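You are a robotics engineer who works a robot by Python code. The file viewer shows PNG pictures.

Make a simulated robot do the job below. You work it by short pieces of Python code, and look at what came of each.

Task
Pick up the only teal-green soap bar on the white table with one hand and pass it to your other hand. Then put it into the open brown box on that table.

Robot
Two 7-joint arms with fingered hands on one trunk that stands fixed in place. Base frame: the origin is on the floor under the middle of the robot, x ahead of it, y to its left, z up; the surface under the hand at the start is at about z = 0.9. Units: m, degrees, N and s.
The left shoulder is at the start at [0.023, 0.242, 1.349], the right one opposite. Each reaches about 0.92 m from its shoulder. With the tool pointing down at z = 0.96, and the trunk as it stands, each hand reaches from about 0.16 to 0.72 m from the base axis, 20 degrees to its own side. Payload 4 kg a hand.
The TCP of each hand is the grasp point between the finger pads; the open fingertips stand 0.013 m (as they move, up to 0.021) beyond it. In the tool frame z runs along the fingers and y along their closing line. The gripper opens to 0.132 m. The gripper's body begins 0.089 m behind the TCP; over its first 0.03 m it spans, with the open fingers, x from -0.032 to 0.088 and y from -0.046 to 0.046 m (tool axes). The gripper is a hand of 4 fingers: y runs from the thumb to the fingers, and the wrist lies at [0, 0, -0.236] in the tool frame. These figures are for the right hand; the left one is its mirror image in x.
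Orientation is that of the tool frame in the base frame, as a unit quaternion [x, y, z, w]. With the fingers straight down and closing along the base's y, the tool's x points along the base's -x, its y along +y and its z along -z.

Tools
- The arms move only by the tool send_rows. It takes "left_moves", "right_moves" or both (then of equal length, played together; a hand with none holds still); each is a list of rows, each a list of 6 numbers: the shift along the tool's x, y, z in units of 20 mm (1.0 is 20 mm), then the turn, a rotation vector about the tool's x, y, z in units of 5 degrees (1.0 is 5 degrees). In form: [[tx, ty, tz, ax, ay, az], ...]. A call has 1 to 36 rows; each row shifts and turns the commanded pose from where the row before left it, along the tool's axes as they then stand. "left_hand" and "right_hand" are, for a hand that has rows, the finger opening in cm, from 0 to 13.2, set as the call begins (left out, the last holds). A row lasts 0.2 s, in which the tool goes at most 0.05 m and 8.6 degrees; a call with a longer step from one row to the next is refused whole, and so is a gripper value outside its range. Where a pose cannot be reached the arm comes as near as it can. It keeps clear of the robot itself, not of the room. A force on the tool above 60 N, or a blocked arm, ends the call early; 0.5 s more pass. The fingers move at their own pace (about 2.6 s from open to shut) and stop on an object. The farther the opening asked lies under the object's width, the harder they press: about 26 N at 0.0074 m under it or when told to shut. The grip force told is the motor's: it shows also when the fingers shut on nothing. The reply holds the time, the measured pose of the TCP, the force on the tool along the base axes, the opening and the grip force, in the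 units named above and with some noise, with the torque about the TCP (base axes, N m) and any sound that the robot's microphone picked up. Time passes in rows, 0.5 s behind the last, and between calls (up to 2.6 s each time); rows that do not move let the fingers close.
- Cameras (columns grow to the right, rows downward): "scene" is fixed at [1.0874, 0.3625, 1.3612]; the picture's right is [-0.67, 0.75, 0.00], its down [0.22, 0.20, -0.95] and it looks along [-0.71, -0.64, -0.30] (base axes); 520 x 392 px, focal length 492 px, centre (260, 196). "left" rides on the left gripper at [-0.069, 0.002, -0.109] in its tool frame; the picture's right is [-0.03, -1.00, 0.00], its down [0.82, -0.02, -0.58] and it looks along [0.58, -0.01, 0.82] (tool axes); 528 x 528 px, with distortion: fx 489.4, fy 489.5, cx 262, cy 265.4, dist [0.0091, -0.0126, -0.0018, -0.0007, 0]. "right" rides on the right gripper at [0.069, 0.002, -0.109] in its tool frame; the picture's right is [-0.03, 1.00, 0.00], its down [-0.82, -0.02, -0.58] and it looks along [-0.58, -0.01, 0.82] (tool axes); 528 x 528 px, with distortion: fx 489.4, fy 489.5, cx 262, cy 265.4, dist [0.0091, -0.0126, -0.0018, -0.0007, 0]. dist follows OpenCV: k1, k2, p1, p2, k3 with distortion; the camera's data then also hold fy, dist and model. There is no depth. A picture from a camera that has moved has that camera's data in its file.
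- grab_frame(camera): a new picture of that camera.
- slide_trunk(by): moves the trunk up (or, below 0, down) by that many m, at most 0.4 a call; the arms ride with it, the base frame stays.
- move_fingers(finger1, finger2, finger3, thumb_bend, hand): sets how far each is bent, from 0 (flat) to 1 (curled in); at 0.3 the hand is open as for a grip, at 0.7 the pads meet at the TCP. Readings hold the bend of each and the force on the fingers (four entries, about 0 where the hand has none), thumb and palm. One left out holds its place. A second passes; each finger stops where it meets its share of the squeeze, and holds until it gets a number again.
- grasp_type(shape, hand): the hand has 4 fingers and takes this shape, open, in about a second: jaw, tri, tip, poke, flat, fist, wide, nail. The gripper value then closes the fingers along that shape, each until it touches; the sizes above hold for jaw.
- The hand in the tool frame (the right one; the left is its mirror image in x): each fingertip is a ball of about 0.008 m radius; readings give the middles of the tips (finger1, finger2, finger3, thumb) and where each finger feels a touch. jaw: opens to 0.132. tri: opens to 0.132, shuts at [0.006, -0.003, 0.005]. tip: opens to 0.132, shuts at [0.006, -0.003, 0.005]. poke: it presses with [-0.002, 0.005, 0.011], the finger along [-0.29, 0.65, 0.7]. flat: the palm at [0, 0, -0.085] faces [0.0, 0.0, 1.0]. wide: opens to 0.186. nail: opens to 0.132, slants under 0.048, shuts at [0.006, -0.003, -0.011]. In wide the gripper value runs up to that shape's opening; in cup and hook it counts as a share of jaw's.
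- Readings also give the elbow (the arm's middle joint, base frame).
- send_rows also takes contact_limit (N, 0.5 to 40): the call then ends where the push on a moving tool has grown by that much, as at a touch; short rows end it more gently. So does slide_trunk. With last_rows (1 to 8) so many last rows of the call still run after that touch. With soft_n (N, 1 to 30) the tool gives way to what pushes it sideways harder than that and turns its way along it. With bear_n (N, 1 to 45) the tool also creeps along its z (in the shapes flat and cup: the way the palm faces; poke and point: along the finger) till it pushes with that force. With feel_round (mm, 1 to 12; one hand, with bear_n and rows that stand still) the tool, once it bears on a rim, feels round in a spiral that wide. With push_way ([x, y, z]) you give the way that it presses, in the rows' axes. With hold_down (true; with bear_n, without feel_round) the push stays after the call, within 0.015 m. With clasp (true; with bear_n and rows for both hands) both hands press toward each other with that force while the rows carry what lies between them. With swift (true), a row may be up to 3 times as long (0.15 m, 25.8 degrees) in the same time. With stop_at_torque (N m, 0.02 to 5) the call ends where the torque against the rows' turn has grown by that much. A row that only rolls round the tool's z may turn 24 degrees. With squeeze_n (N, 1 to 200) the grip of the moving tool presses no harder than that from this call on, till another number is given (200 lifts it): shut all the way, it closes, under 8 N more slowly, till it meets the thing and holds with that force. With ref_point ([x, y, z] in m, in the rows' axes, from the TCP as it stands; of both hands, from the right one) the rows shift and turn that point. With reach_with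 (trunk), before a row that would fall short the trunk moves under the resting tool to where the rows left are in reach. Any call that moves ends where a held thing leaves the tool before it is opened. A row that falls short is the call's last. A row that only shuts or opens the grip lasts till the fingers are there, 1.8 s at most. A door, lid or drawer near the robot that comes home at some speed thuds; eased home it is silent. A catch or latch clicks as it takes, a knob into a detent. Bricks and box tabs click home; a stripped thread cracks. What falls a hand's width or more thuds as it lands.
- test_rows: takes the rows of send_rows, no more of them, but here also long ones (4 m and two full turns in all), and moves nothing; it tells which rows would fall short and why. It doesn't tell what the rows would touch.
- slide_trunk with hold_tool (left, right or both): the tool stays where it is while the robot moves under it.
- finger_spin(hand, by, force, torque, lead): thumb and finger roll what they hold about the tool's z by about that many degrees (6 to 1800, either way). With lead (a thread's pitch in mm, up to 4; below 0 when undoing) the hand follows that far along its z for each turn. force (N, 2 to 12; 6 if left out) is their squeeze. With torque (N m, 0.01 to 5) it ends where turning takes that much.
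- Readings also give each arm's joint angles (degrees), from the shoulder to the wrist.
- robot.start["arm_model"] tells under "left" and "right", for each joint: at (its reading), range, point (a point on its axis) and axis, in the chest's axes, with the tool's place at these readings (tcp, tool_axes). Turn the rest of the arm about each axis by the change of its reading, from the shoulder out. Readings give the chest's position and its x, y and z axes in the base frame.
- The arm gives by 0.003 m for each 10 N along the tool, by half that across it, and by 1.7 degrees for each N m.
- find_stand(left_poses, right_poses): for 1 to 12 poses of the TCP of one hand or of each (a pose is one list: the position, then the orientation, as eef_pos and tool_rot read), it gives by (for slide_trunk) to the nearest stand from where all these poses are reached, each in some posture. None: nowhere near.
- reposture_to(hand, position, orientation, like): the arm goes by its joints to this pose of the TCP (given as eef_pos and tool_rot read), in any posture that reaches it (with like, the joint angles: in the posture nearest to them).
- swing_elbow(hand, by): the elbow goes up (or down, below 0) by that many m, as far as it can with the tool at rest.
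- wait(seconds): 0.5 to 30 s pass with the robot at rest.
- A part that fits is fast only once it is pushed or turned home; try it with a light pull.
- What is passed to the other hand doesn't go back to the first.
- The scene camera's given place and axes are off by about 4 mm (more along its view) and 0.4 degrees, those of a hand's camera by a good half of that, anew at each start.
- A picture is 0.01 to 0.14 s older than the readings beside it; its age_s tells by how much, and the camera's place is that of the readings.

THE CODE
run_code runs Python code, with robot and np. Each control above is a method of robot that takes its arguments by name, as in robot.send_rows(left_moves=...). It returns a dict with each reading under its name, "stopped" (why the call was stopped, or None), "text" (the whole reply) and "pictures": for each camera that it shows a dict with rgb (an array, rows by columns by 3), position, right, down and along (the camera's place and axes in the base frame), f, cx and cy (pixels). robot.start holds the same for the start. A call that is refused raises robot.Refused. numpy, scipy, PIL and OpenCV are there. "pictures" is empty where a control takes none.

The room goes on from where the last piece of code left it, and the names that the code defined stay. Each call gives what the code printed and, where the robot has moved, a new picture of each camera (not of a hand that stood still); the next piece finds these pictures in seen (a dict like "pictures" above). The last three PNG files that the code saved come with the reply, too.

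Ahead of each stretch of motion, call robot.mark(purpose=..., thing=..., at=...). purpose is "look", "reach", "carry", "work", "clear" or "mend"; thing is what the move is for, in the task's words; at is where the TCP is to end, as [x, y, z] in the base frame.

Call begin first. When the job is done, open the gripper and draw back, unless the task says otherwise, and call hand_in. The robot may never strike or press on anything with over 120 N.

Request:
begin()

```text
The code runs in /workdir/runs/start0.
time_s: 0.0
left_eef_pos: [0.3995, -0.0194, 1.2614]
left_tool_rot: [0.0, 1.0, 0.0, -0.001]
left_contact_force: [0.4, 0.3, -0.2]
left_moment: [0.02, 0.01, -0.02]
left_width: 0.1318
left_grip_force: 0.1
left_shape: jaw
left_bend: [0.3, 0.3, 0.3, 0.3]
left_finger forces: [0.0, 0.0, 0.0, 0.0, 0.0, 0.1]
left_fingertips: [[-0.0181, 0.0735, 0.0051], [0.018, 0.0742, 0.0047], [0.0178, -0.074, 0.005], [-0.018, -0.0744, 0.0044]]
left_joint angles: [99.6, 13.4, -75.5, 100.9, -78.0, 104.4, 0.1]
left_elbow: [0.3669, 0.2957, 1.4137]
right_eef_pos: [0.3776, -0.4124, 1.2828]
right_tool_rot: [0.0, 1.0, 0.0, 0.0]
right_contact_force: [-0.8, 0.3, -0.3]
right_moment: [0.01, -0.02, -0.02]
right_width: 0.1316
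right_grip_force: 0.0
right_shape: jaw
right_bend: [0.3, 0.3, 0.3, 0.3]
right_finger forces: [0.0, 0.0, 0.0, 0.0, 0.1, 0.0]
right_fingertips: [[0.0181, 0.0739, 0.0052], [-0.0182, 0.0743, 0.0052], [-0.0179, -0.074, 0.0064], [0.0181, -0.074, 0.0048]]
right_joint angles: [-6.3, 121.1, 16.0, 112.7, -58.6, 84.9, 117.6]
right_elbow: [0.0742, -0.5435, 1.5349]
trunk travel left (down, up): [-0.575, 0.18]
chest position: [0.0036, -0.0001, 1.3474]
chest axes: [[0.9999, 0.0002, -0.0108], [-0.0002, 1.0, 0.0001], [0.0108, 0.0, 0.9999]]
at 0 s; pictures: scene, right, left
```

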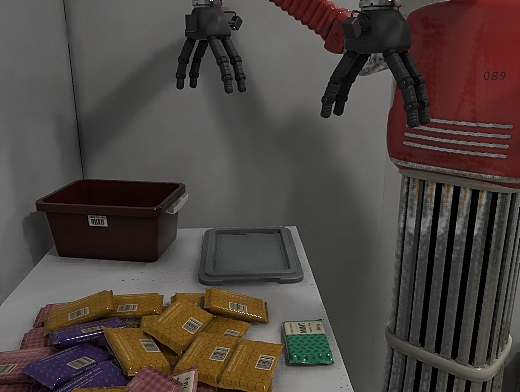

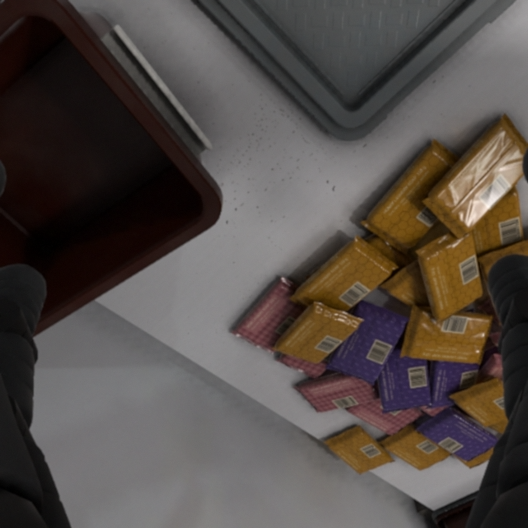

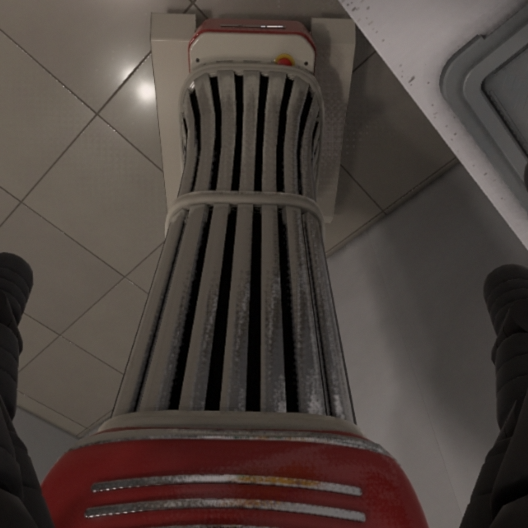

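```python
from PIL import Image
import cv2, json
S=robot.start
print(S.keys())
for k,v in S['pictures'].items():
    print(k,{a:(b if a!='rgb' else b.shape) for a,b in v.items()})
print(S['arm_model'])
im=Image.fromarray(S['pictures']['scene']['rgb']); im.resize((1560,1176),Image.LANCZOS).save('s0.png')
im.crop((250,290,370,392)).resize((1080,918),Image.LANCZOS).save('s1.png')
```

```text
dict_keys(['stopped', 'text', 'time_s', 'left_eef_pos', 'left_tool_rot', 'left_contact_force', 'left_moment', 'left_width', 'left_grip_force', 'left_shape', 'left_bend', 'left_finger forces', 'left_fingertips', 'left_joint angles', 'left_elbow', 'right_eef_pos', 'right_tool_rot', 'right_contact_force', 'right_moment', 'right_width', 'right_grip_force', 'right_shape', 'right_bend', 'right_finger forces', 'right_fingertips', 'right_joint angles', 'right_elbow', 'trunk travel left (down, up)', 'chest position', 'chest axes', 'pictures', 'arm_model'])
scene {'position': array([1.0874, 0.3625, 1.3612]), 'right': array([-0.6663,  0.7457,  0.    ]), 'down': array([ 0.2229,  0.1992, -0.9543]), 'along': array([-0.7116, -0.6358, -0.299 ]), 'f': 491.9, 'cx': 260.0, 'cy': 196.0, 'age_s': 0.045, 'rgb': (392, 520, 3)}
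right {'position': array([ 0.3071, -0.4115,  1.3938]), 'right': array([2.530e-02, 9.997e-01, 2.000e-04]), 'down': array([ 0.8161, -0.0208,  0.5776]), 'along': array([ 0.5774, -0.0144, -0.8163]), 'f': 489.4, 'cx': 262.0, 'cy': 265.4, 'fy': 489.5, 'dist': array([ 0.0091, -0.0126, -0.0018, -0.0007,  0.    ]), 'model': 'radial', 'age_s': 0.032, 'rgb': (528, 528, 3)}
left {'position': array([ 0.4679, -0.017 ,  1.3704]), 'right': array([ 0.0262, -0.9997, -0.0013]), 'down': array([-0.8163, -0.0222,  0.5773]), 'along': array([-0.5771, -0.0141, -0.8165]), 'f': 489.4, 'cx': 262.0, 'cy': 265.4, 'fy': 489.5, 'dist': array([ 0.0091, -0.0126, -0.0018, -0.0007,  0.    ]), 'model': 'radial', 'age_s': 0.016, 'rgb': (528, 528, 3)}
{'left': {'at': [99.55, 13.41, -75.54, 100.86, -77.96, 104.35, 0.09], 'range': [[-66.0, 170.0], [-23.0, 147.0], [-147.0, 147.0], [2.0, 144.0], [-164.0, 164.0], [-115.0, 115.0], [-172.0, 172.0]], 'point': [[0.019, 0.1705, 0.0015], [0.019, 0.2425, 0.0015], [0.1208, 0.2671, 0.0187], [0.3637, 0.2954, 0.0676], [0.3934, 0.1958, 0.1], [0.3925, -0.0192, 0.1551], [0.3931, -0.0192, 0.1001]], 'axis': [[0.0, -1.0, 0.0001], [-0.1666, 0.0001, 0.986], [-0.9591, -0.2319, -0.1621], [0.2185, -0.2429, -0.9451], [0.0041, 0.9687, -0.248], [0.9999, -0.0014, 0.0108], [-0.0108, 0.0002, 0.9999]], 'slides': [False, False, False, False, False, False, False], 'tcp': [0.3951, -0.0193, -0.0813], 'tool_axes': [[-0.9999, -0.0002, -0.0108], [-0.0002, 1.0, -0.0002], [0.0108, -0.0002, -0.9999]]}, 'right': {'at': [-6.29, 121.07, 15.97, 112.73, -58.62, 84.93, 117.64], 'range': [[-66.0, 170.0], [-23.0, 147.0], [-147.0, 147.0], [2.0, 144.0], [-164.0, 164.0], [-115.0, 115.0], [-172.0, 172.0]], 'point': [[0.019, -0.1703, 0.0015], [0.019, -0.2423, 0.0015], [0.025, -0.3332, 0.0559], [0.0692, -0.5408, 0.1869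], [0.1748, -0.5152, 0.1949], [0.3708, -0.4127, 0.1774], [0.3714, -0.4127, 0.1224]], 'axis': [[0.0, -1.0, 0.0001], [-0.994, 0.0, 0.109], [0.0562, -0.8565, 0.5131], [-0.1838, 0.4963, 0.8485], [0.8834, 0.4619, -0.0788], [-0.4637, 0.886, -0.0049], [0.0107, 0.0001, -0.9999]], 'slides': [False, False, False, False, False, False, False], 'tcp': [0.3734, -0.4127, -0.059], 'tool_axes': [[-0.9999, 0.0003, -0.0107], [0.0003, 1.0, 0.0001], [0.0107, 0.0001, -0.9999]]}}
at 0 s; pictures: s0.png, s1.png
```

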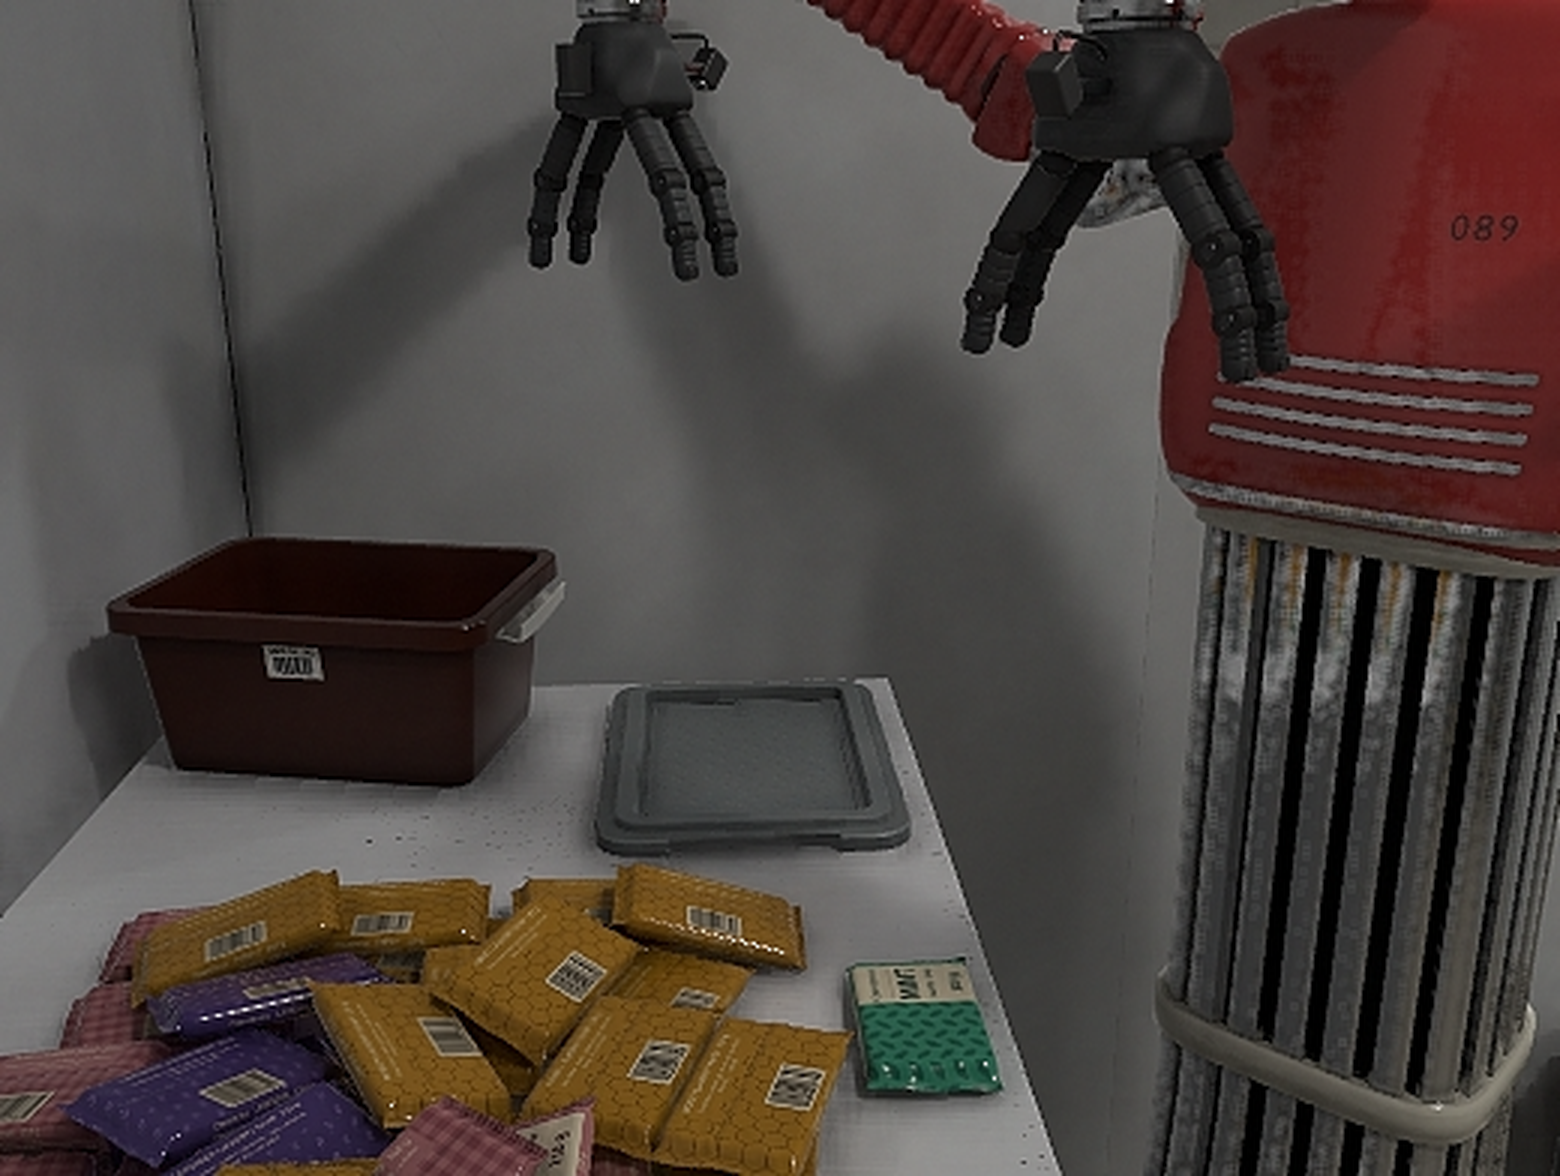

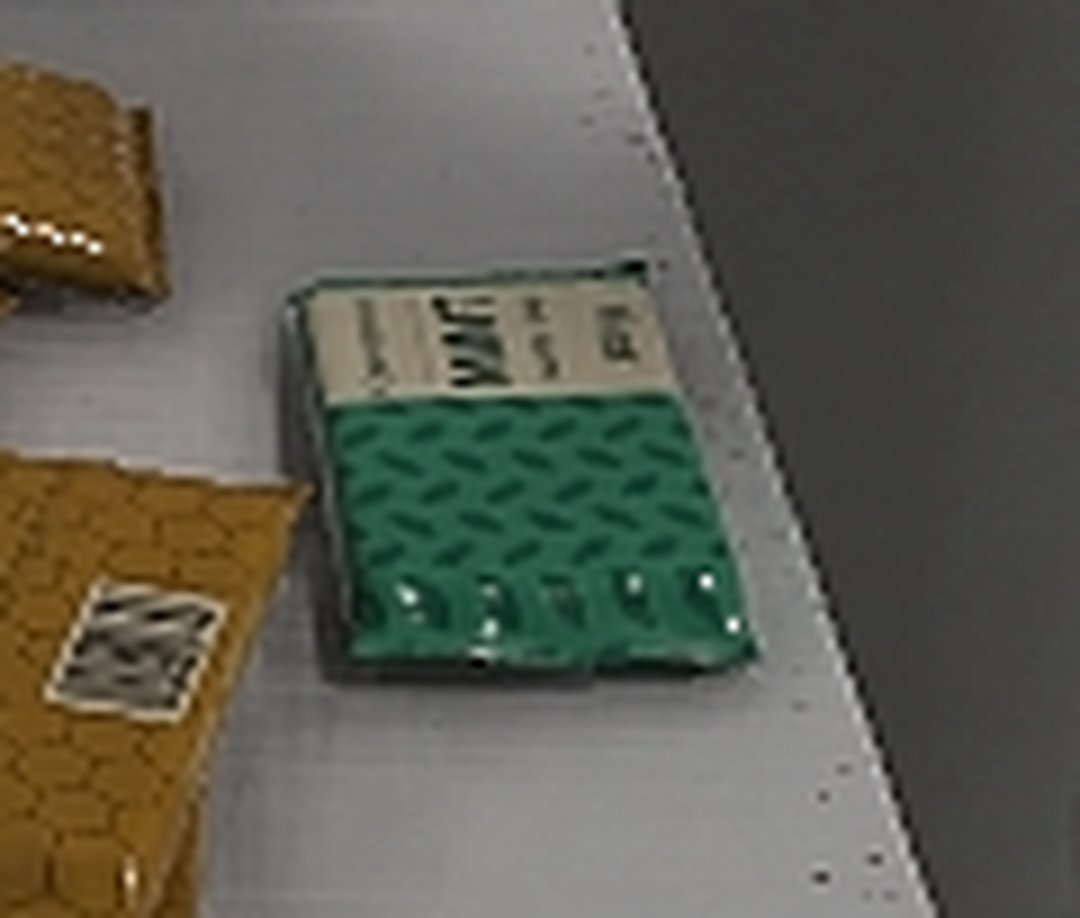

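```python
from scipy.spatial.transform import Rotation as R
def ray(c,u,v):
    if 'dist' in c:
        K=np.array([[c['f'],0,c['cx']],[0,c.get('fy',c['f']),c['cy']],[0,0,1]])
        x,y=cv2.undistortPoints(np.array([[[u,v]]],float),K,np.array(c['dist']))[0,0]
    else:
        x=(u-c['cx'])/c['f'];y=(v-c['cy'])/c['f']
    d=np.array(c['along'])+x*np.array(c['right'])+y*np.array(c['down'])
    return np.array(c['position']),d/np.linalg.norm(d)
def onz(c,u,v,z):
    p,d=ray(c,u,v); return p+d*(z-p[2])/d[2]
def tri(*obs):
    A=np.zeros((3,3));b=np.zeros(3);rs=[]
    for c,u,v in obs:
        p,d=ray(c,u,v);M=np.eye(3)-np.outer(d,d);A+=M;b+=M@p;rs.append((p,M))
    X=np.linalg.solve(A,b)
    return X,[float(np.linalg.norm(M@(X-p))) for p,M in rs]
def proj(c,X):
    q=np.array(X)-c['position'];z=q@c['along'];x=q@c['right']/z;y=q@c['down']/z
    if 'dist' in c:
        k1,k2,p1,p2,k3=c['dist'];r2=x*x+y*y;s=1+k1*r2+k2*r2*r2
        x,y=x*s+2*p1*x*y+p2*(r2+2*x*x),y*s+p1*(r2+2*y*y)+2*p2*x*y
    return np.array([c['cx']+c['f']*x,c['cy']+c.get('fy',c['f'])*y])
np.set_printoptions(precision=4,suppress=True)
P0=S['pictures'];sc=P0['scene'];rc=P0['right'];lc=P0['left']
def up(c,name,k=3,box=None,g=1.0):
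    a=c['rgb'].astype(float)/255
    a=(a**g*255).astype(np.uint8)
    im=Image.fromarray(a)
    if box: im=im.crop(box)
    im.resize((im.width*k,im.height*k),Image.LANCZOS).save(name)
up(rc,'r0.png',3,g=0.7);up(lc,'l0.png',2,g=0.7)
for z in (0.9,0.92):
  print(z)
  for n,(u,v) in dict(a=(282.2,322.5),b=(322,319),c=(334.4,363.3),d=(289,363.8)).items(): print(n,onz(sc,u,v,z))
for n,(u,v) in dict(tc=(296,226),te=(350,388),tl=(0,305),tl2=(54,247),boxb1=(58,256),boxb2=(156,261),lid1=(199,283),lid2=(303,280)).items(): print(n,onz(sc,u,v,0.9))
```

```text
0.9
a [ 0.5077 -0.1042  0.9   ]
b [ 0.4527 -0.0596  0.9   ]
c [0.5426 0.0258 0.9   ]
d [ 0.589  -0.0244  0.9   ]
0.92
a [ 0.5328 -0.084   0.92  ]
b [ 0.4802 -0.0413  0.92  ]
c [0.5662 0.0404 0.92  ]
d [ 0.6107 -0.0076  0.92  ]
tc [ 0.1232 -0.3723  0.9   ]
te [0.5747 0.0729 0.9   ]
tl [ 0.8073 -0.5282  0.9   ]
tl2 [ 0.6129 -0.7124  0.9   ]
boxb1 [ 0.6313 -0.6564  0.9   ]
boxb2 [ 0.5002 -0.4698  0.9   ]
lid1 [ 0.5061 -0.3208  0.9   ]
lid2 [ 0.3568 -0.1732  0.9   ]
at 0 s; pictures: r0.png, l0.png
```

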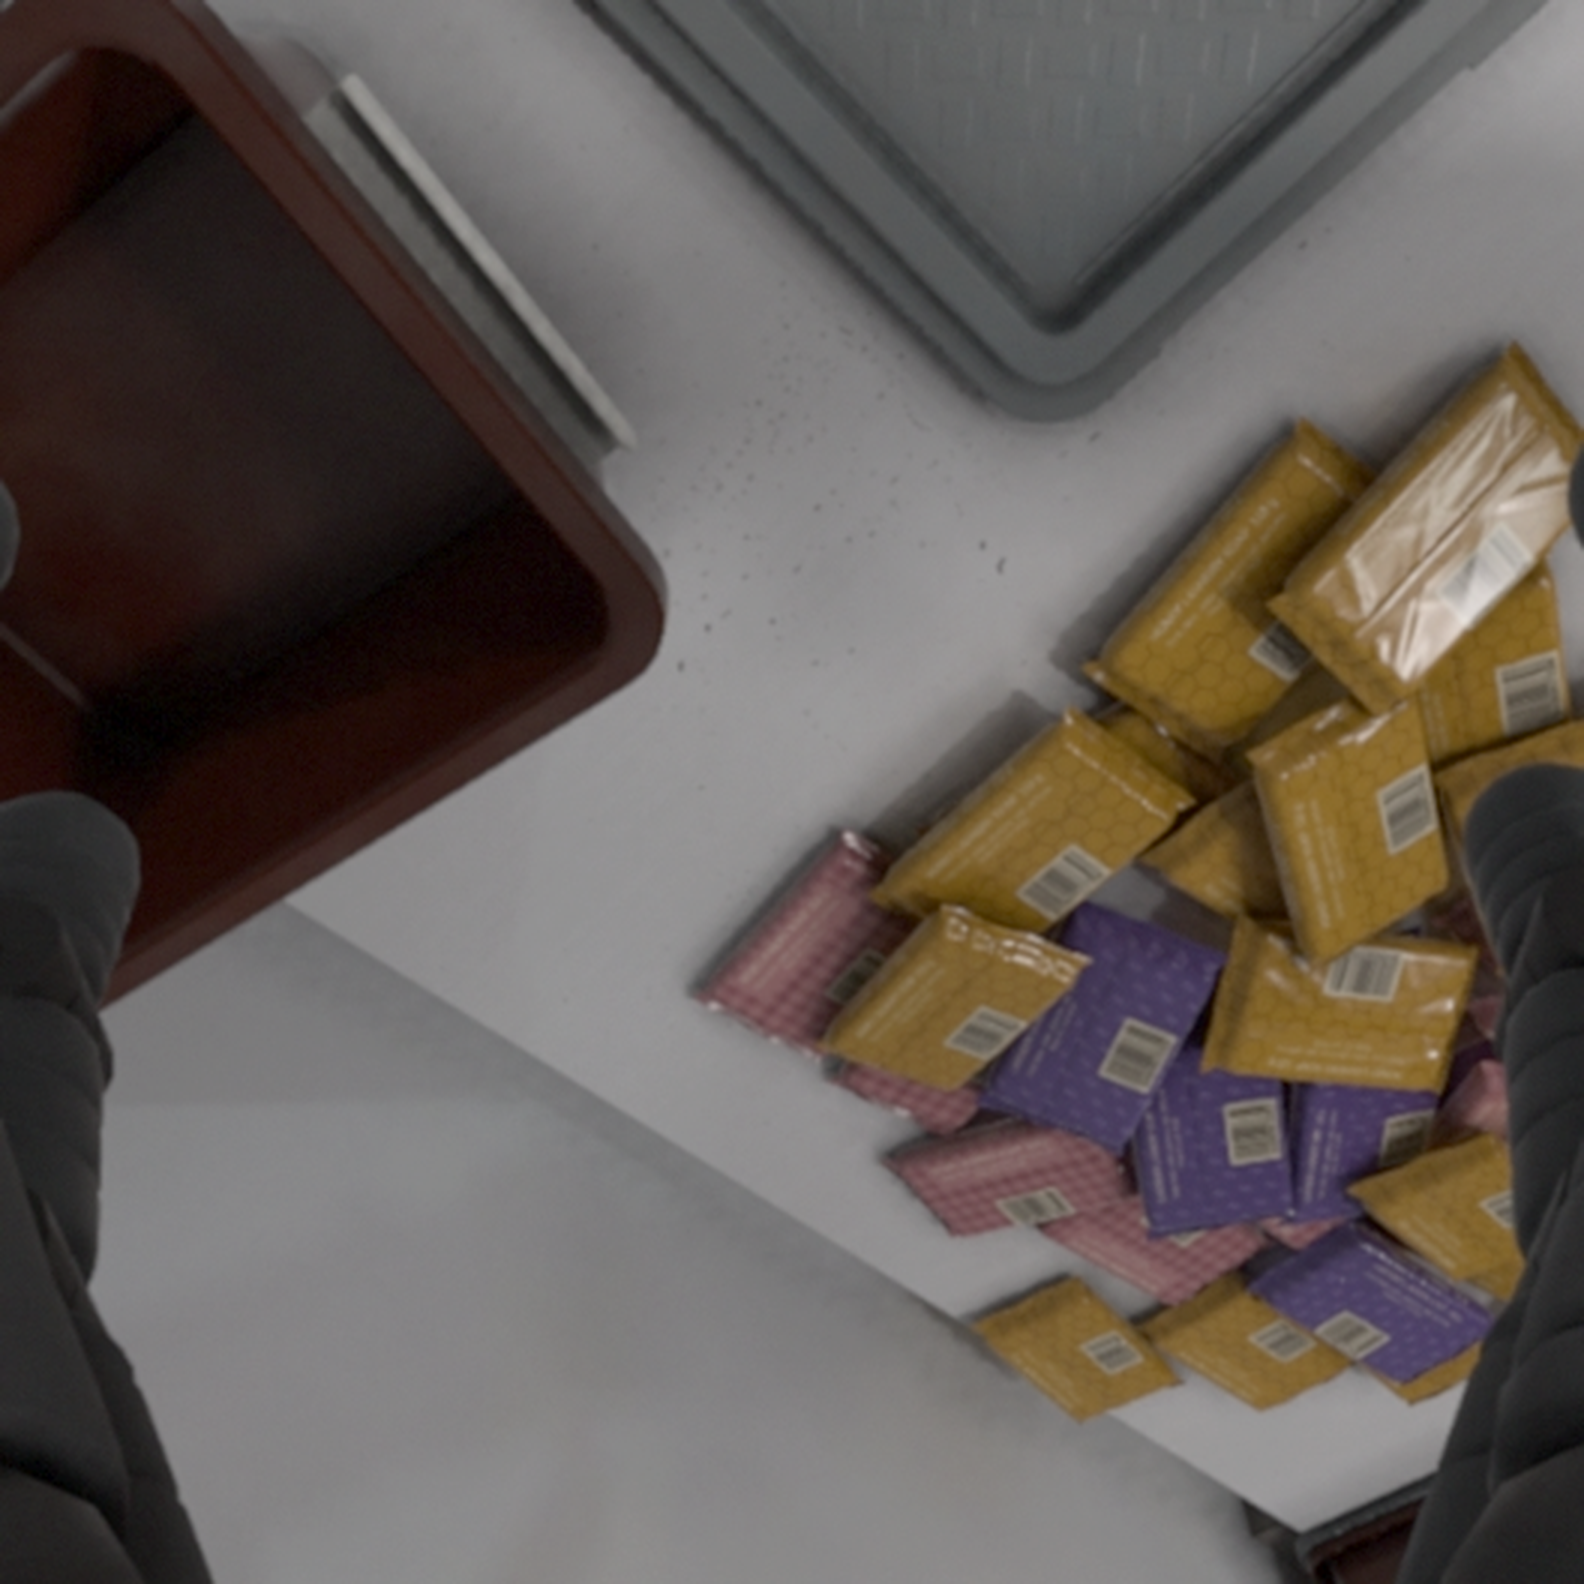

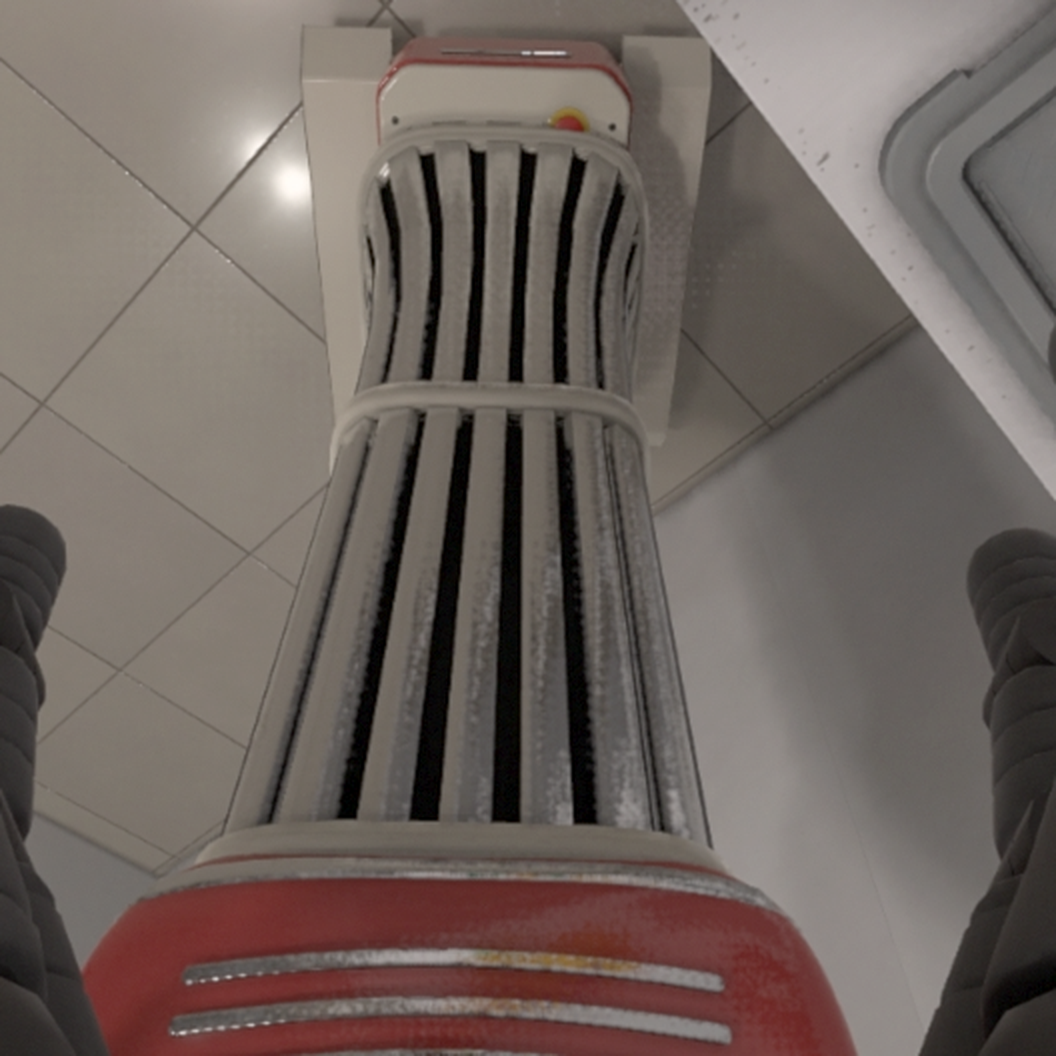

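```python
def T(a,b,c2=None,k2=3):
    c2=c2 or rc
    return tri((sc,(a[0]+.5)/3-.5,(a[1]+.5)/3-.5),(c2,(b[0]+.5)/k2-.5,(b[1]+.5)/k2-.5))
for n,a,b in [('bc1',(714,920),(1487,572)),('bc2',(577,975),(1407,808)),('bc3',(695,998),(1530,693)),('bc4',(381,923),(1062,883)),('bc5',(235,940),(985,1034)),('boxc',(470,622),(640,625)),('h1',(500,635),(632,440)),('h2',(563,583),(352,78)),('speck',(369,842),(680,666)),('speck',(369,842),(707,627)),('lidin',(645,805),(1055,325)),('corner',(803,968),(1584,440)),('corner2',(803,906),(1513,345))]:
    print(n,*T(a,b))
print('lid',T((868,805),(965,170),lc,2))
for z in (0.88,0.9,0.92):
    print(z,'edge left cam',onz(lc,339,0,z),onz(lc,527,248,z),'scene',onz(sc,296,226,z),onz(sc,350.5,388,z))
    print(' far edge', onz(rc,95,301,z),onz(rc,432,510,z),onz(sc,0,305,z),onz(sc,54,247,z))
```

```text
bc1 [ 0.5489 -0.1701  0.9238] [0.0003224970690305094, 0.0003224970690305921]
bc2 [ 0.6464 -0.1782  0.9297] [0.0006116061166061807, 0.0006116061166062034]
bc3 [ 0.6039 -0.1342  0.914 ] [0.002048980225231616, 0.0020489802252315757]
bc4 [ 0.6821 -0.3083  0.9265] [0.0012164831584953047, 0.0012164831584952096]
bc5 [ 0.7555 -0.3367  0.9371] [0.001548535325079335, 0.0015485353250791409]
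boxc [ 0.5022 -0.456   1.0303] [0.002290474543846559, 0.0022904745438466962]
h1 [ 0.4639 -0.4617  1.0067] [0.005423208929965844, 0.00542320892996585]
h2 [ 0.3664 -0.5146  1.0147] [0.00022574965666604632, 0.00022574965666585016]
speck [ 0.595  -0.4593  0.8935] [0.002119057785345509, 0.002119057785345498]
speck [ 0.5885 -0.4542  0.8892] [0.007139358413064597, 0.007139358413064519]
lidin [ 0.4592 -0.3268  0.9144] [0.0016256965807626021, 0.0016256965807628198]
corner [ 0.514  -0.1321  0.8918] [0.0003699282345102364, 0.0003699282345102576]
corner2 [ 0.4743 -0.1694  0.9014] [0.001780728507751311, 0.0017807285077514577]
lid (array([ 0.3483, -0.2189,  0.9096]), [0.0019347596174246681, 0.0019347596174246631])
0.88 edge left cam [ 0.4104 -0.0861  0.88  ] [ 0.155  -0.3416  0.88  ] scene [ 0.0814 -0.4041  0.88  ] [0.552  0.0609 0.88  ]
 far edge [ 0.724  -0.6481  0.88  ] [ 1.2769 -0.0967  0.88  ] [ 0.7951 -0.5668  0.88  ] [ 0.5923 -0.759   0.88  ]
0.9 edge left cam [ 0.4127 -0.0833  0.9   ] [ 0.1677 -0.3284  0.9   ] scene [ 0.1232 -0.3723  0.9   ] [0.5742 0.0734 0.9   ]
 far edge [ 0.7078 -0.6389  0.9   ] [ 1.2392 -0.1089  0.9   ] [ 0.8073 -0.5282  0.9   ] [ 0.6129 -0.7124  0.9   ]
0.92 edge left cam [ 0.4151 -0.0805  0.92  ] [ 0.1805 -0.3151  0.92  ] scene [ 0.165  -0.3404  0.92  ] [0.5965 0.086  0.92  ]
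 far edge [ 0.6915 -0.6297  0.92  ] [ 1.2014 -0.1212  0.92  ] [ 0.8194 -0.4895  0.92  ] [ 0.6334 -0.6658  0.92  ]
at 0 s; pictures: none, as the robot has not moved
```

```python
from scipy.spatial.transform import Slerp
def s3(u,v,z,c=sc,k=3): return onz(c,(u+.5)/k-.5,(v+.5)/k-.5,z)
for z in (1.025,1.035):
    print(z,[s3(u,v,z) for u,v in [(100,606),(482,624),(560,548),(238,536)]])
    print('  inner',[s3(u,v,z) for u,v in [(120,603),(467,619),(538,552),(248,541)]])
    print('  rc inner',[s3(u,v,z,rc) for u,v in [(125,25),(625,630),(140,900)]])
print('floor',[s3(u,v,0.898,rc) for u,v in [(200,115),(520,500),(0,280),(150,700)]])
print('bottom',[s3(u,v,0.895) for u,v in [(172,768),(470,786),(530,712)]])
def Rz(a): return R.from_euler('z',a,degrees=True)
def Rx(a): return R.from_euler('x',a,degrees=True)
def Ry(a): return R.from_euler('y',a,degrees=True)
DOWN=R.from_quat([0,1,0,0])
def pose(r,h): return np.array(r[h+'_eef_pos'],float),R.from_quat(r[h+'_tool_rot'])
def rows_from(poses):
    out=[]
    for (p0,r0),(p1,r1) in zip(poses[:-1],poses[1:]):
        out.append([float(x) for x in np.r_[r0.inv().apply(p1-p0)/0.02,np.degrees((r0.inv()*r1).as_rotvec())/5]])
    return out
def ease(n,a=0.3):
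    # trapezoid-like smooth profile
    t=(np.arange(n)+.5)/n
    v=np.minimum(1,np.minimum(t,1-t)/a); v=np.sin(v*np.pi/2)
    return np.r_[0,np.cumsum(v)/v.sum()]
def line(A,B,n):
    s=ease(n); sl=Slerp([0,1],R.concatenate([A[1],B[1]]))
    return [(A[0]+(B[0]-A[0])*x,sl(min(1,x))) for x in s]
def chk(rows):
    a=np.array(rows); return len(a),round(np.linalg.norm(a[:,:3],axis=1).max()*.02,4),round(np.linalg.norm(a[:,3:],axis=1).max()*5,2)
L0=pose(S,'left');R0=pose(S,'right')
Lpre=(np.array([0.547,-0.019,1.01]),Rz(44)*DOWN)
Lg=(np.array([0.529,-0.036,0.917]),Rz(44)*DOWN)
H=np.array([0.48,-0.17,1.18])
Lh=(H,Rx(-90)*Rz(44)*DOWN)
rows=rows_from(line(L0,Lpre,10)); print(chk(rows))
t=robot.test_rows(left_moves=rows+rows_from([Lpre,Lg,(Lg[0]+[0,0,.08],Lg[1]),Lh])); print(t['text'] if isinstance(t,dict) else t)
Rh=(H,Rx(90)*Rz(46)*DOWN)
print(Lh[1].as_matrix(),Rh[1].as_matrix())
Rb=(np.array([0.50,-0.61,1.15]),Rz(35)*DOWN)
t=robot.test_rows(right_moves=rows_from([R0,(H+[0,-0.1,0],Rh[1]),Rh,(H+[0,-0.1,0],Rh[1]),Rb,(Rb[0]+[0,0,-0.23],Rb[1])])); print(t['text'] if isinstance(t,dict) else t)
```

```text
1.025 [array([ 0.6519, -0.6978,  1.025 ]), array([ 0.4902, -0.4551,  1.025 ]), array([ 0.3249, -0.5666,  1.025 ]), array([ 0.4849, -0.8025,  1.025 ])]
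  inner [array([ 0.6388, -0.6939,  1.025 ]), array([ 0.4905, -0.4721,  1.025 ]), array([ 0.3449, -0.5708,  1.025 ]), array([ 0.4874, -0.7813,  1.025 ])]
  rc inner [array([ 0.353 , -0.5606,  1.025 ]), array([ 0.5086, -0.4626,  1.025 ]), array([ 0.6035, -0.628 ,  1.025 ])]
1.035 [array([ 0.6649, -0.6662,  1.035 ]), array([ 0.508 , -0.4308,  1.035 ]), array([ 0.3476, -0.5389,  1.035 ]), array([ 0.5028, -0.7679,  1.035 ])]
  inner [array([ 0.6522, -0.6624,  1.035 ]), array([ 0.5083, -0.4473,  1.035 ]), array([ 0.367, -0.543,  1.035]), array([ 0.5053, -0.7473,  1.035 ])]
  rc inner [array([ 0.3518, -0.5566,  1.035 ]), array([ 0.5031, -0.4612,  1.035 ]), array([ 0.5955, -0.6222,  1.035 ])]
floor [array([ 0.3942, -0.5958,  0.898 ]), array([ 0.5239, -0.5134,  0.898 ]), array([ 0.4425, -0.6747,  0.898 ]), array([ 0.6047, -0.6702,  0.898 ])]
bottom [array([ 0.627 , -0.6709,  0.895 ]), array([ 0.4954, -0.4754,  0.895 ]), array([ 0.3735, -0.5563,  0.895 ])]
(10, np.float64(0.0371), np.float64(5.6))
every row is in reach
left fingertips at the last pose, as now bent (base frame): [[0.44, -0.175, 1.115], [0.414, -0.175, 1.14], [0.517, -0.175, 1.247], [0.543, -0.175, 1.222]]
[[-0.7193 -0.6947 -0.    ]
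 [-0.      0.     -1.    ]
 [ 0.6947 -0.7193 -0.    ]] [[-0.6947 -0.7193  0.    ]
 [-0.      0.      1.    ]
 [-0.7193  0.6947 -0.    ]]
right hand would fall short: row 5 (row 5: joint 1 at its end (1 is at the shoulder); short by 0.062 m and 0.0 degrees; another posture of the arm reaches the last pose; with reach_with the robot looks for a place from which the rows are in reach)
right fingertips at the last pose, as now bent (base frame): [[0.441, -0.56, 0.917], [0.471, -0.539, 0.917], [0.556, -0.661, 0.917], [0.526, -0.681, 0.917]]
at 0 s; pictures: scene
```

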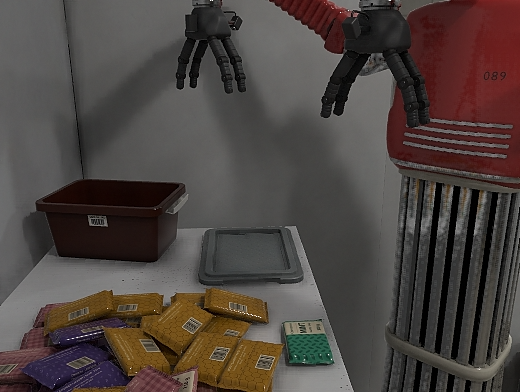

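```python
from scipy.optimize import least_squares
AM=S['arm_model']
CH=(np.array(S['chest position']),np.array(S['chest axes']).T)
def fk(h,q,ch=None):
    ch=ch or CH
    m=AM[h];Rm=np.eye(3);t=np.zeros(3);pts=[]
    for i in range(7):
        p=np.array(m['point'][i]);a=np.array(m['axis'][i]);a=a/np.linalg.norm(a)
        pts.append(Rm@p+t)
        Ri=R.from_rotvec(a*np.radians(q[i]-m['at'][i])).as_matrix()
        t=Rm@(p-Ri@p)+t;Rm=Rm@Ri
    P=Rm@np.array(m['tcp'])+t;O=Rm@np.array(m['tool_axes']).T
    return ch[0]+ch[1]@P,R.from_matrix(ch[1]@O),[ch[0]+ch[1]@x for x in pts]
print(fk('right',S['right_joint angles'])[0],fk('right',S['right_joint angles'])[2][3],fk('left',S['left_joint angles'])[0])
def ik(h,Pz,q0,w=1e-4,ch=None):
    rg=np.array(AM[h]['range'])
    def f(q):
        p,o,_=fk(h,q,ch)
        return np.r_[(p-Pz[0])*10,(o*Pz[1].inv()).as_rotvec()*2,w*(q-q0)]
    r=least_squares(f,np.clip(q0,rg[:,0]+1,rg[:,1]-1),bounds=(rg[:,0],rg[:,1]))
    p,o,pts=fk(h,r.x,ch)
    return r.x,np.linalg.norm(p-Pz[0]),np.degrees((o*Pz[1].inv()).magnitude()),pts[3]
print('wall base',onz(lc,328,254,0),onz(lc,456,161,0))
print('corner ray',[ (lambda p,d:(p+d*s))(*ray(sc,83,178)) for s in (1.2,1.4,1.6,1.8)])
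print('table far end',onz(sc,296,226,.895),onz(sc,180,228,.895))
qR=np.array(S['right_joint angles']);qL=np.array(S['left_joint angles'])
for nm,Pz in [('Rh',Rh),('Rb',Rb),('Rb low',(Rb[0]+[0,0,-.235],Rb[1]))]:
    for q0 in (qR,np.array([30,60,60,100,-60,60,90.]),np.array([60,40,60,90,60,60,0.]),np.array([40,20,30,80,-60,-60,0.])):
        q,e,a,el=ik('right',Pz,q0);print(nm,q.round(0),round(e,4),round(a,2),el)
for nm,Pz in [('Lg',Lg),('Lh',Lh)]:
    q,e,a,el=ik('left',Pz,qL);print(nm,q.round(0),round(e,4),round(a,2),el)
```

```text
[ 0.3767 -0.4126  1.2846] [ 0.075  -0.5408  1.5336] [ 0.3978 -0.0193  1.2624]
wall base [-0.4477 -0.262   0.    ] [-0.1055 -0.6079 -0.    ]
corner ray [array([ 0.5457, -0.666 ,  1.0632]), array([ 0.4555, -0.8374,  1.0135]), array([ 0.3652, -1.0088,  0.9639]), array([ 0.2749, -1.1802,  0.9142])]
table far end [ 0.1128 -0.3802  0.895 ] [ 0.3273 -0.5982  0.895 ]
Rh [-66. 137.  20.  93.  45.  74. -10.] 0.0 0.0 [ 0.2766 -0.4777  1.427 ]
Rh [ 23.  25.   1.  93. -65.  90.  70.] 0.0 0.0 [ 0.1734 -0.3925  1.0645]
Rh [ 36.  54. -40.  93. -30.  66.  47.] 0.0 0.0 [ 0.1713 -0.5168  1.1796]
Rh [ 30.  48. -28.  93. -39.  70.  53.] 0.0 0.0 [ 0.1666 -0.4971  1.1476]
Rb [-48. 122.  24.  66. -59.  74.  46.] 0.0 0.0 [ 0.1888 -0.5362  1.4585]
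Rb [-52. 118.  36.  66. -66.  79.  49.] 0.0 0.0 [ 0.1825 -0.5465  1.4379]
Rb [ 94.   6.  89.  66.  87.  92. -17.] 0.0 0.0 [ 0.3705 -0.3092  1.3711]
Rb [  58.   58.  -23.   66.   56. -115. -134.] 0.0 0.0 [ 0.2053 -0.5348  1.264 ]
Rb low [  43.   54.  -37.   54. -117.   84.   44.] 0.0 0.0 [ 0.1889 -0.5194  1.2016]
Rb low [  38.   49.  -21.   54. -129.   89.   40.] 0.0 0.0 [ 0.191  -0.5034  1.1768]
Rb low [ 75.  10. 102.  54.  98.  74. -12.] 0.0 0.0 [ 0.3502 -0.3348  1.2479]
Rb low [  38.   30.   21.   54.    9. -100. -158.] 0.0 0.0 [ 0.2294 -0.4266  1.1266]
Lg [  72.    3.  -95.   64. -104.   77.   17.] 0.0 0.0 [0.3587 0.232  1.2351]
Lh [ 41.  13. -48.  92. -73.  43. -17.] 0.0 0.0 [0.2651 0.2993 1.0959]
at 0 s; pictures: none, as the robot has not moved
```

```python
cmd={'left':L0,'right':R0}
def brief(r,hs=('left','right')):
    print('t',r['time_s'],'stopped',r['stopped'])
    for h in hs:
        print(h,'pos',r[h+'_eef_pos'],'rot',r[h+'_tool_rot'],'F',r[h+'_contact_force'],'M',r[h+'_moment'],'w',r[h+'_width'],'grip',r[h+'_grip_force'])
        print('   ff',r[h+'_finger forces'],'tips',r[h+'_fingertips'],'q',r[h+'_joint angles'],'elbow',r[h+'_elbow'])
robot.mark(purpose='reach',thing='teal-green soap bar',at=[0.529,-0.036,0.917])
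Lpre=(np.array([0.547,-0.019,1.0]),Rz(44)*DOWN)
rows=rows_from(line(L0,Lpre,10));print(chk(rows))
r=robot.send_rows(left_moves=rows,left_hand=10.0);cmd['left']=Lpre
print(r['text'])
```

```text
(10, np.float64(0.0382), np.float64(5.6))
time_s: 3.2
left_eef_pos: [0.5459, -0.0184, 1.0015]
left_tool_rot: [-0.374, 0.928, -0.001, 0.0]
left_contact_force: [0.4, -1.0, -0.1]
left_moment: [0.03, -0.02, -0.02]
left_width: 0.0996
left_grip_force: 0.0
left_shape: jaw
left_bend: [0.4, 0.4, 0.4, 0.41]
left_finger forces: [0.0, 0.0, 0.1, 0.0, 0.1, 0.0]
left_fingertips: [[-0.0177, 0.0586, 0.006], [0.0182, 0.0574, 0.0047], [0.0173, -0.0578, 0.0047], [-0.018, -0.0579, 0.006]]
left_joint angles: [81.3, 7.3, -94.0, 69.8, -96.9, 81.9, 17.3]
left_elbow: [0.3704, 0.2564, 1.2902]
right_eef_pos: [0.3775, -0.4124, 1.2824]
right_tool_rot: [0.0, 1.0, 0.0, -0.001]
right_contact_force: [-0.3, 0.1, 0.1]
right_moment: [0.01, -0.02, 0.03]
right_width: 0.1316
right_grip_force: 0.0
right_shape: jaw
right_bend: [0.3, 0.3, 0.3, 0.3]
right_finger forces: [0.1, 0.1, 0.0, 0.0, 0.0, 0.1]
right_fingertips: [[0.0181, 0.0739, 0.0052], [-0.0182, 0.0743, 0.0052], [-0.0179, -0.074, 0.0064], [0.0181, -0.074, 0.0048]]
right_joint angles: [-6.2, 121.1, 16.0, 112.6, -58.5, 85.1, 117.6]
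right_elbow: [0.0778, -0.5408, 1.5327]
left joints allow a turn about the tool's z of: [190.0, -150.0]
trunk travel left (down, up): [-0.575, 0.18]
chest position: [0.003, -0.0003, 1.346]
chest axes: [[0.9999, 0.0002, -0.011], [-0.0002, 1.0, 0.0], [0.011, 0.0, 0.9999]]
at 3 s; pictures: scene, left
```

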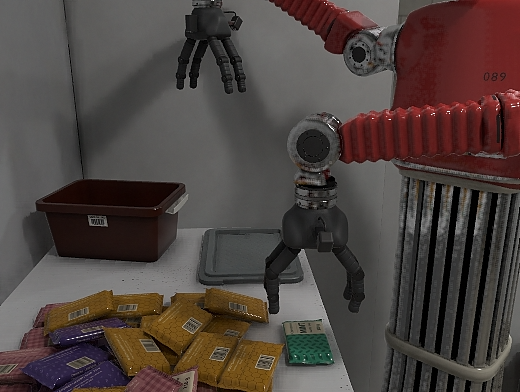

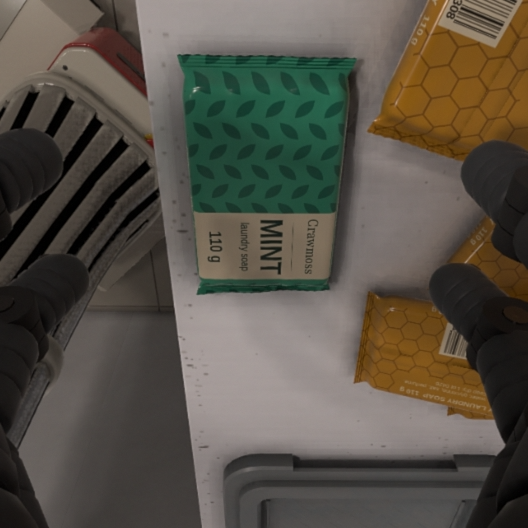

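```python
l1=seen['left'];s1=seen['scene']
print({k:v for k,v in l1.items() if k!='rgb'})
up(l1,'l1.png',4,box=(140,20,480,340),g=0.75)
fr=[robot.grab_frame(camera='scene') for i in range(6)]
print(fr[0].keys())
av=np.mean([f['pictures']['scene']['rgb'].astype(float) for f in fr],0)
sa=dict(s1);sa['rgb']=av.astype(np.uint8)
up(sa,'s1.png',12,box=(255,300,355,385),g=0.75)
```

```text
{'position': array([0.594 , 0.0306, 1.1113]), 'right': array([ 0.7119, -0.7023,  0.0012]), 'down': array([-0.5739, -0.5807,  0.5774]), 'along': array([-0.4048, -0.4117, -0.8164]), 'f': 489.4, 'cx': 262.0, 'cy': 265.4, 'fy': 489.5, 'dist': array([ 0.0091, -0.0126, -0.0018, -0.0007,  0.    ]), 'model': 'radial', 'age_s': 0.019}
dict_keys(['stopped', 'text', 'taken', 'pictures'])
at 3 s; pictures: l1.png, s1.png
```

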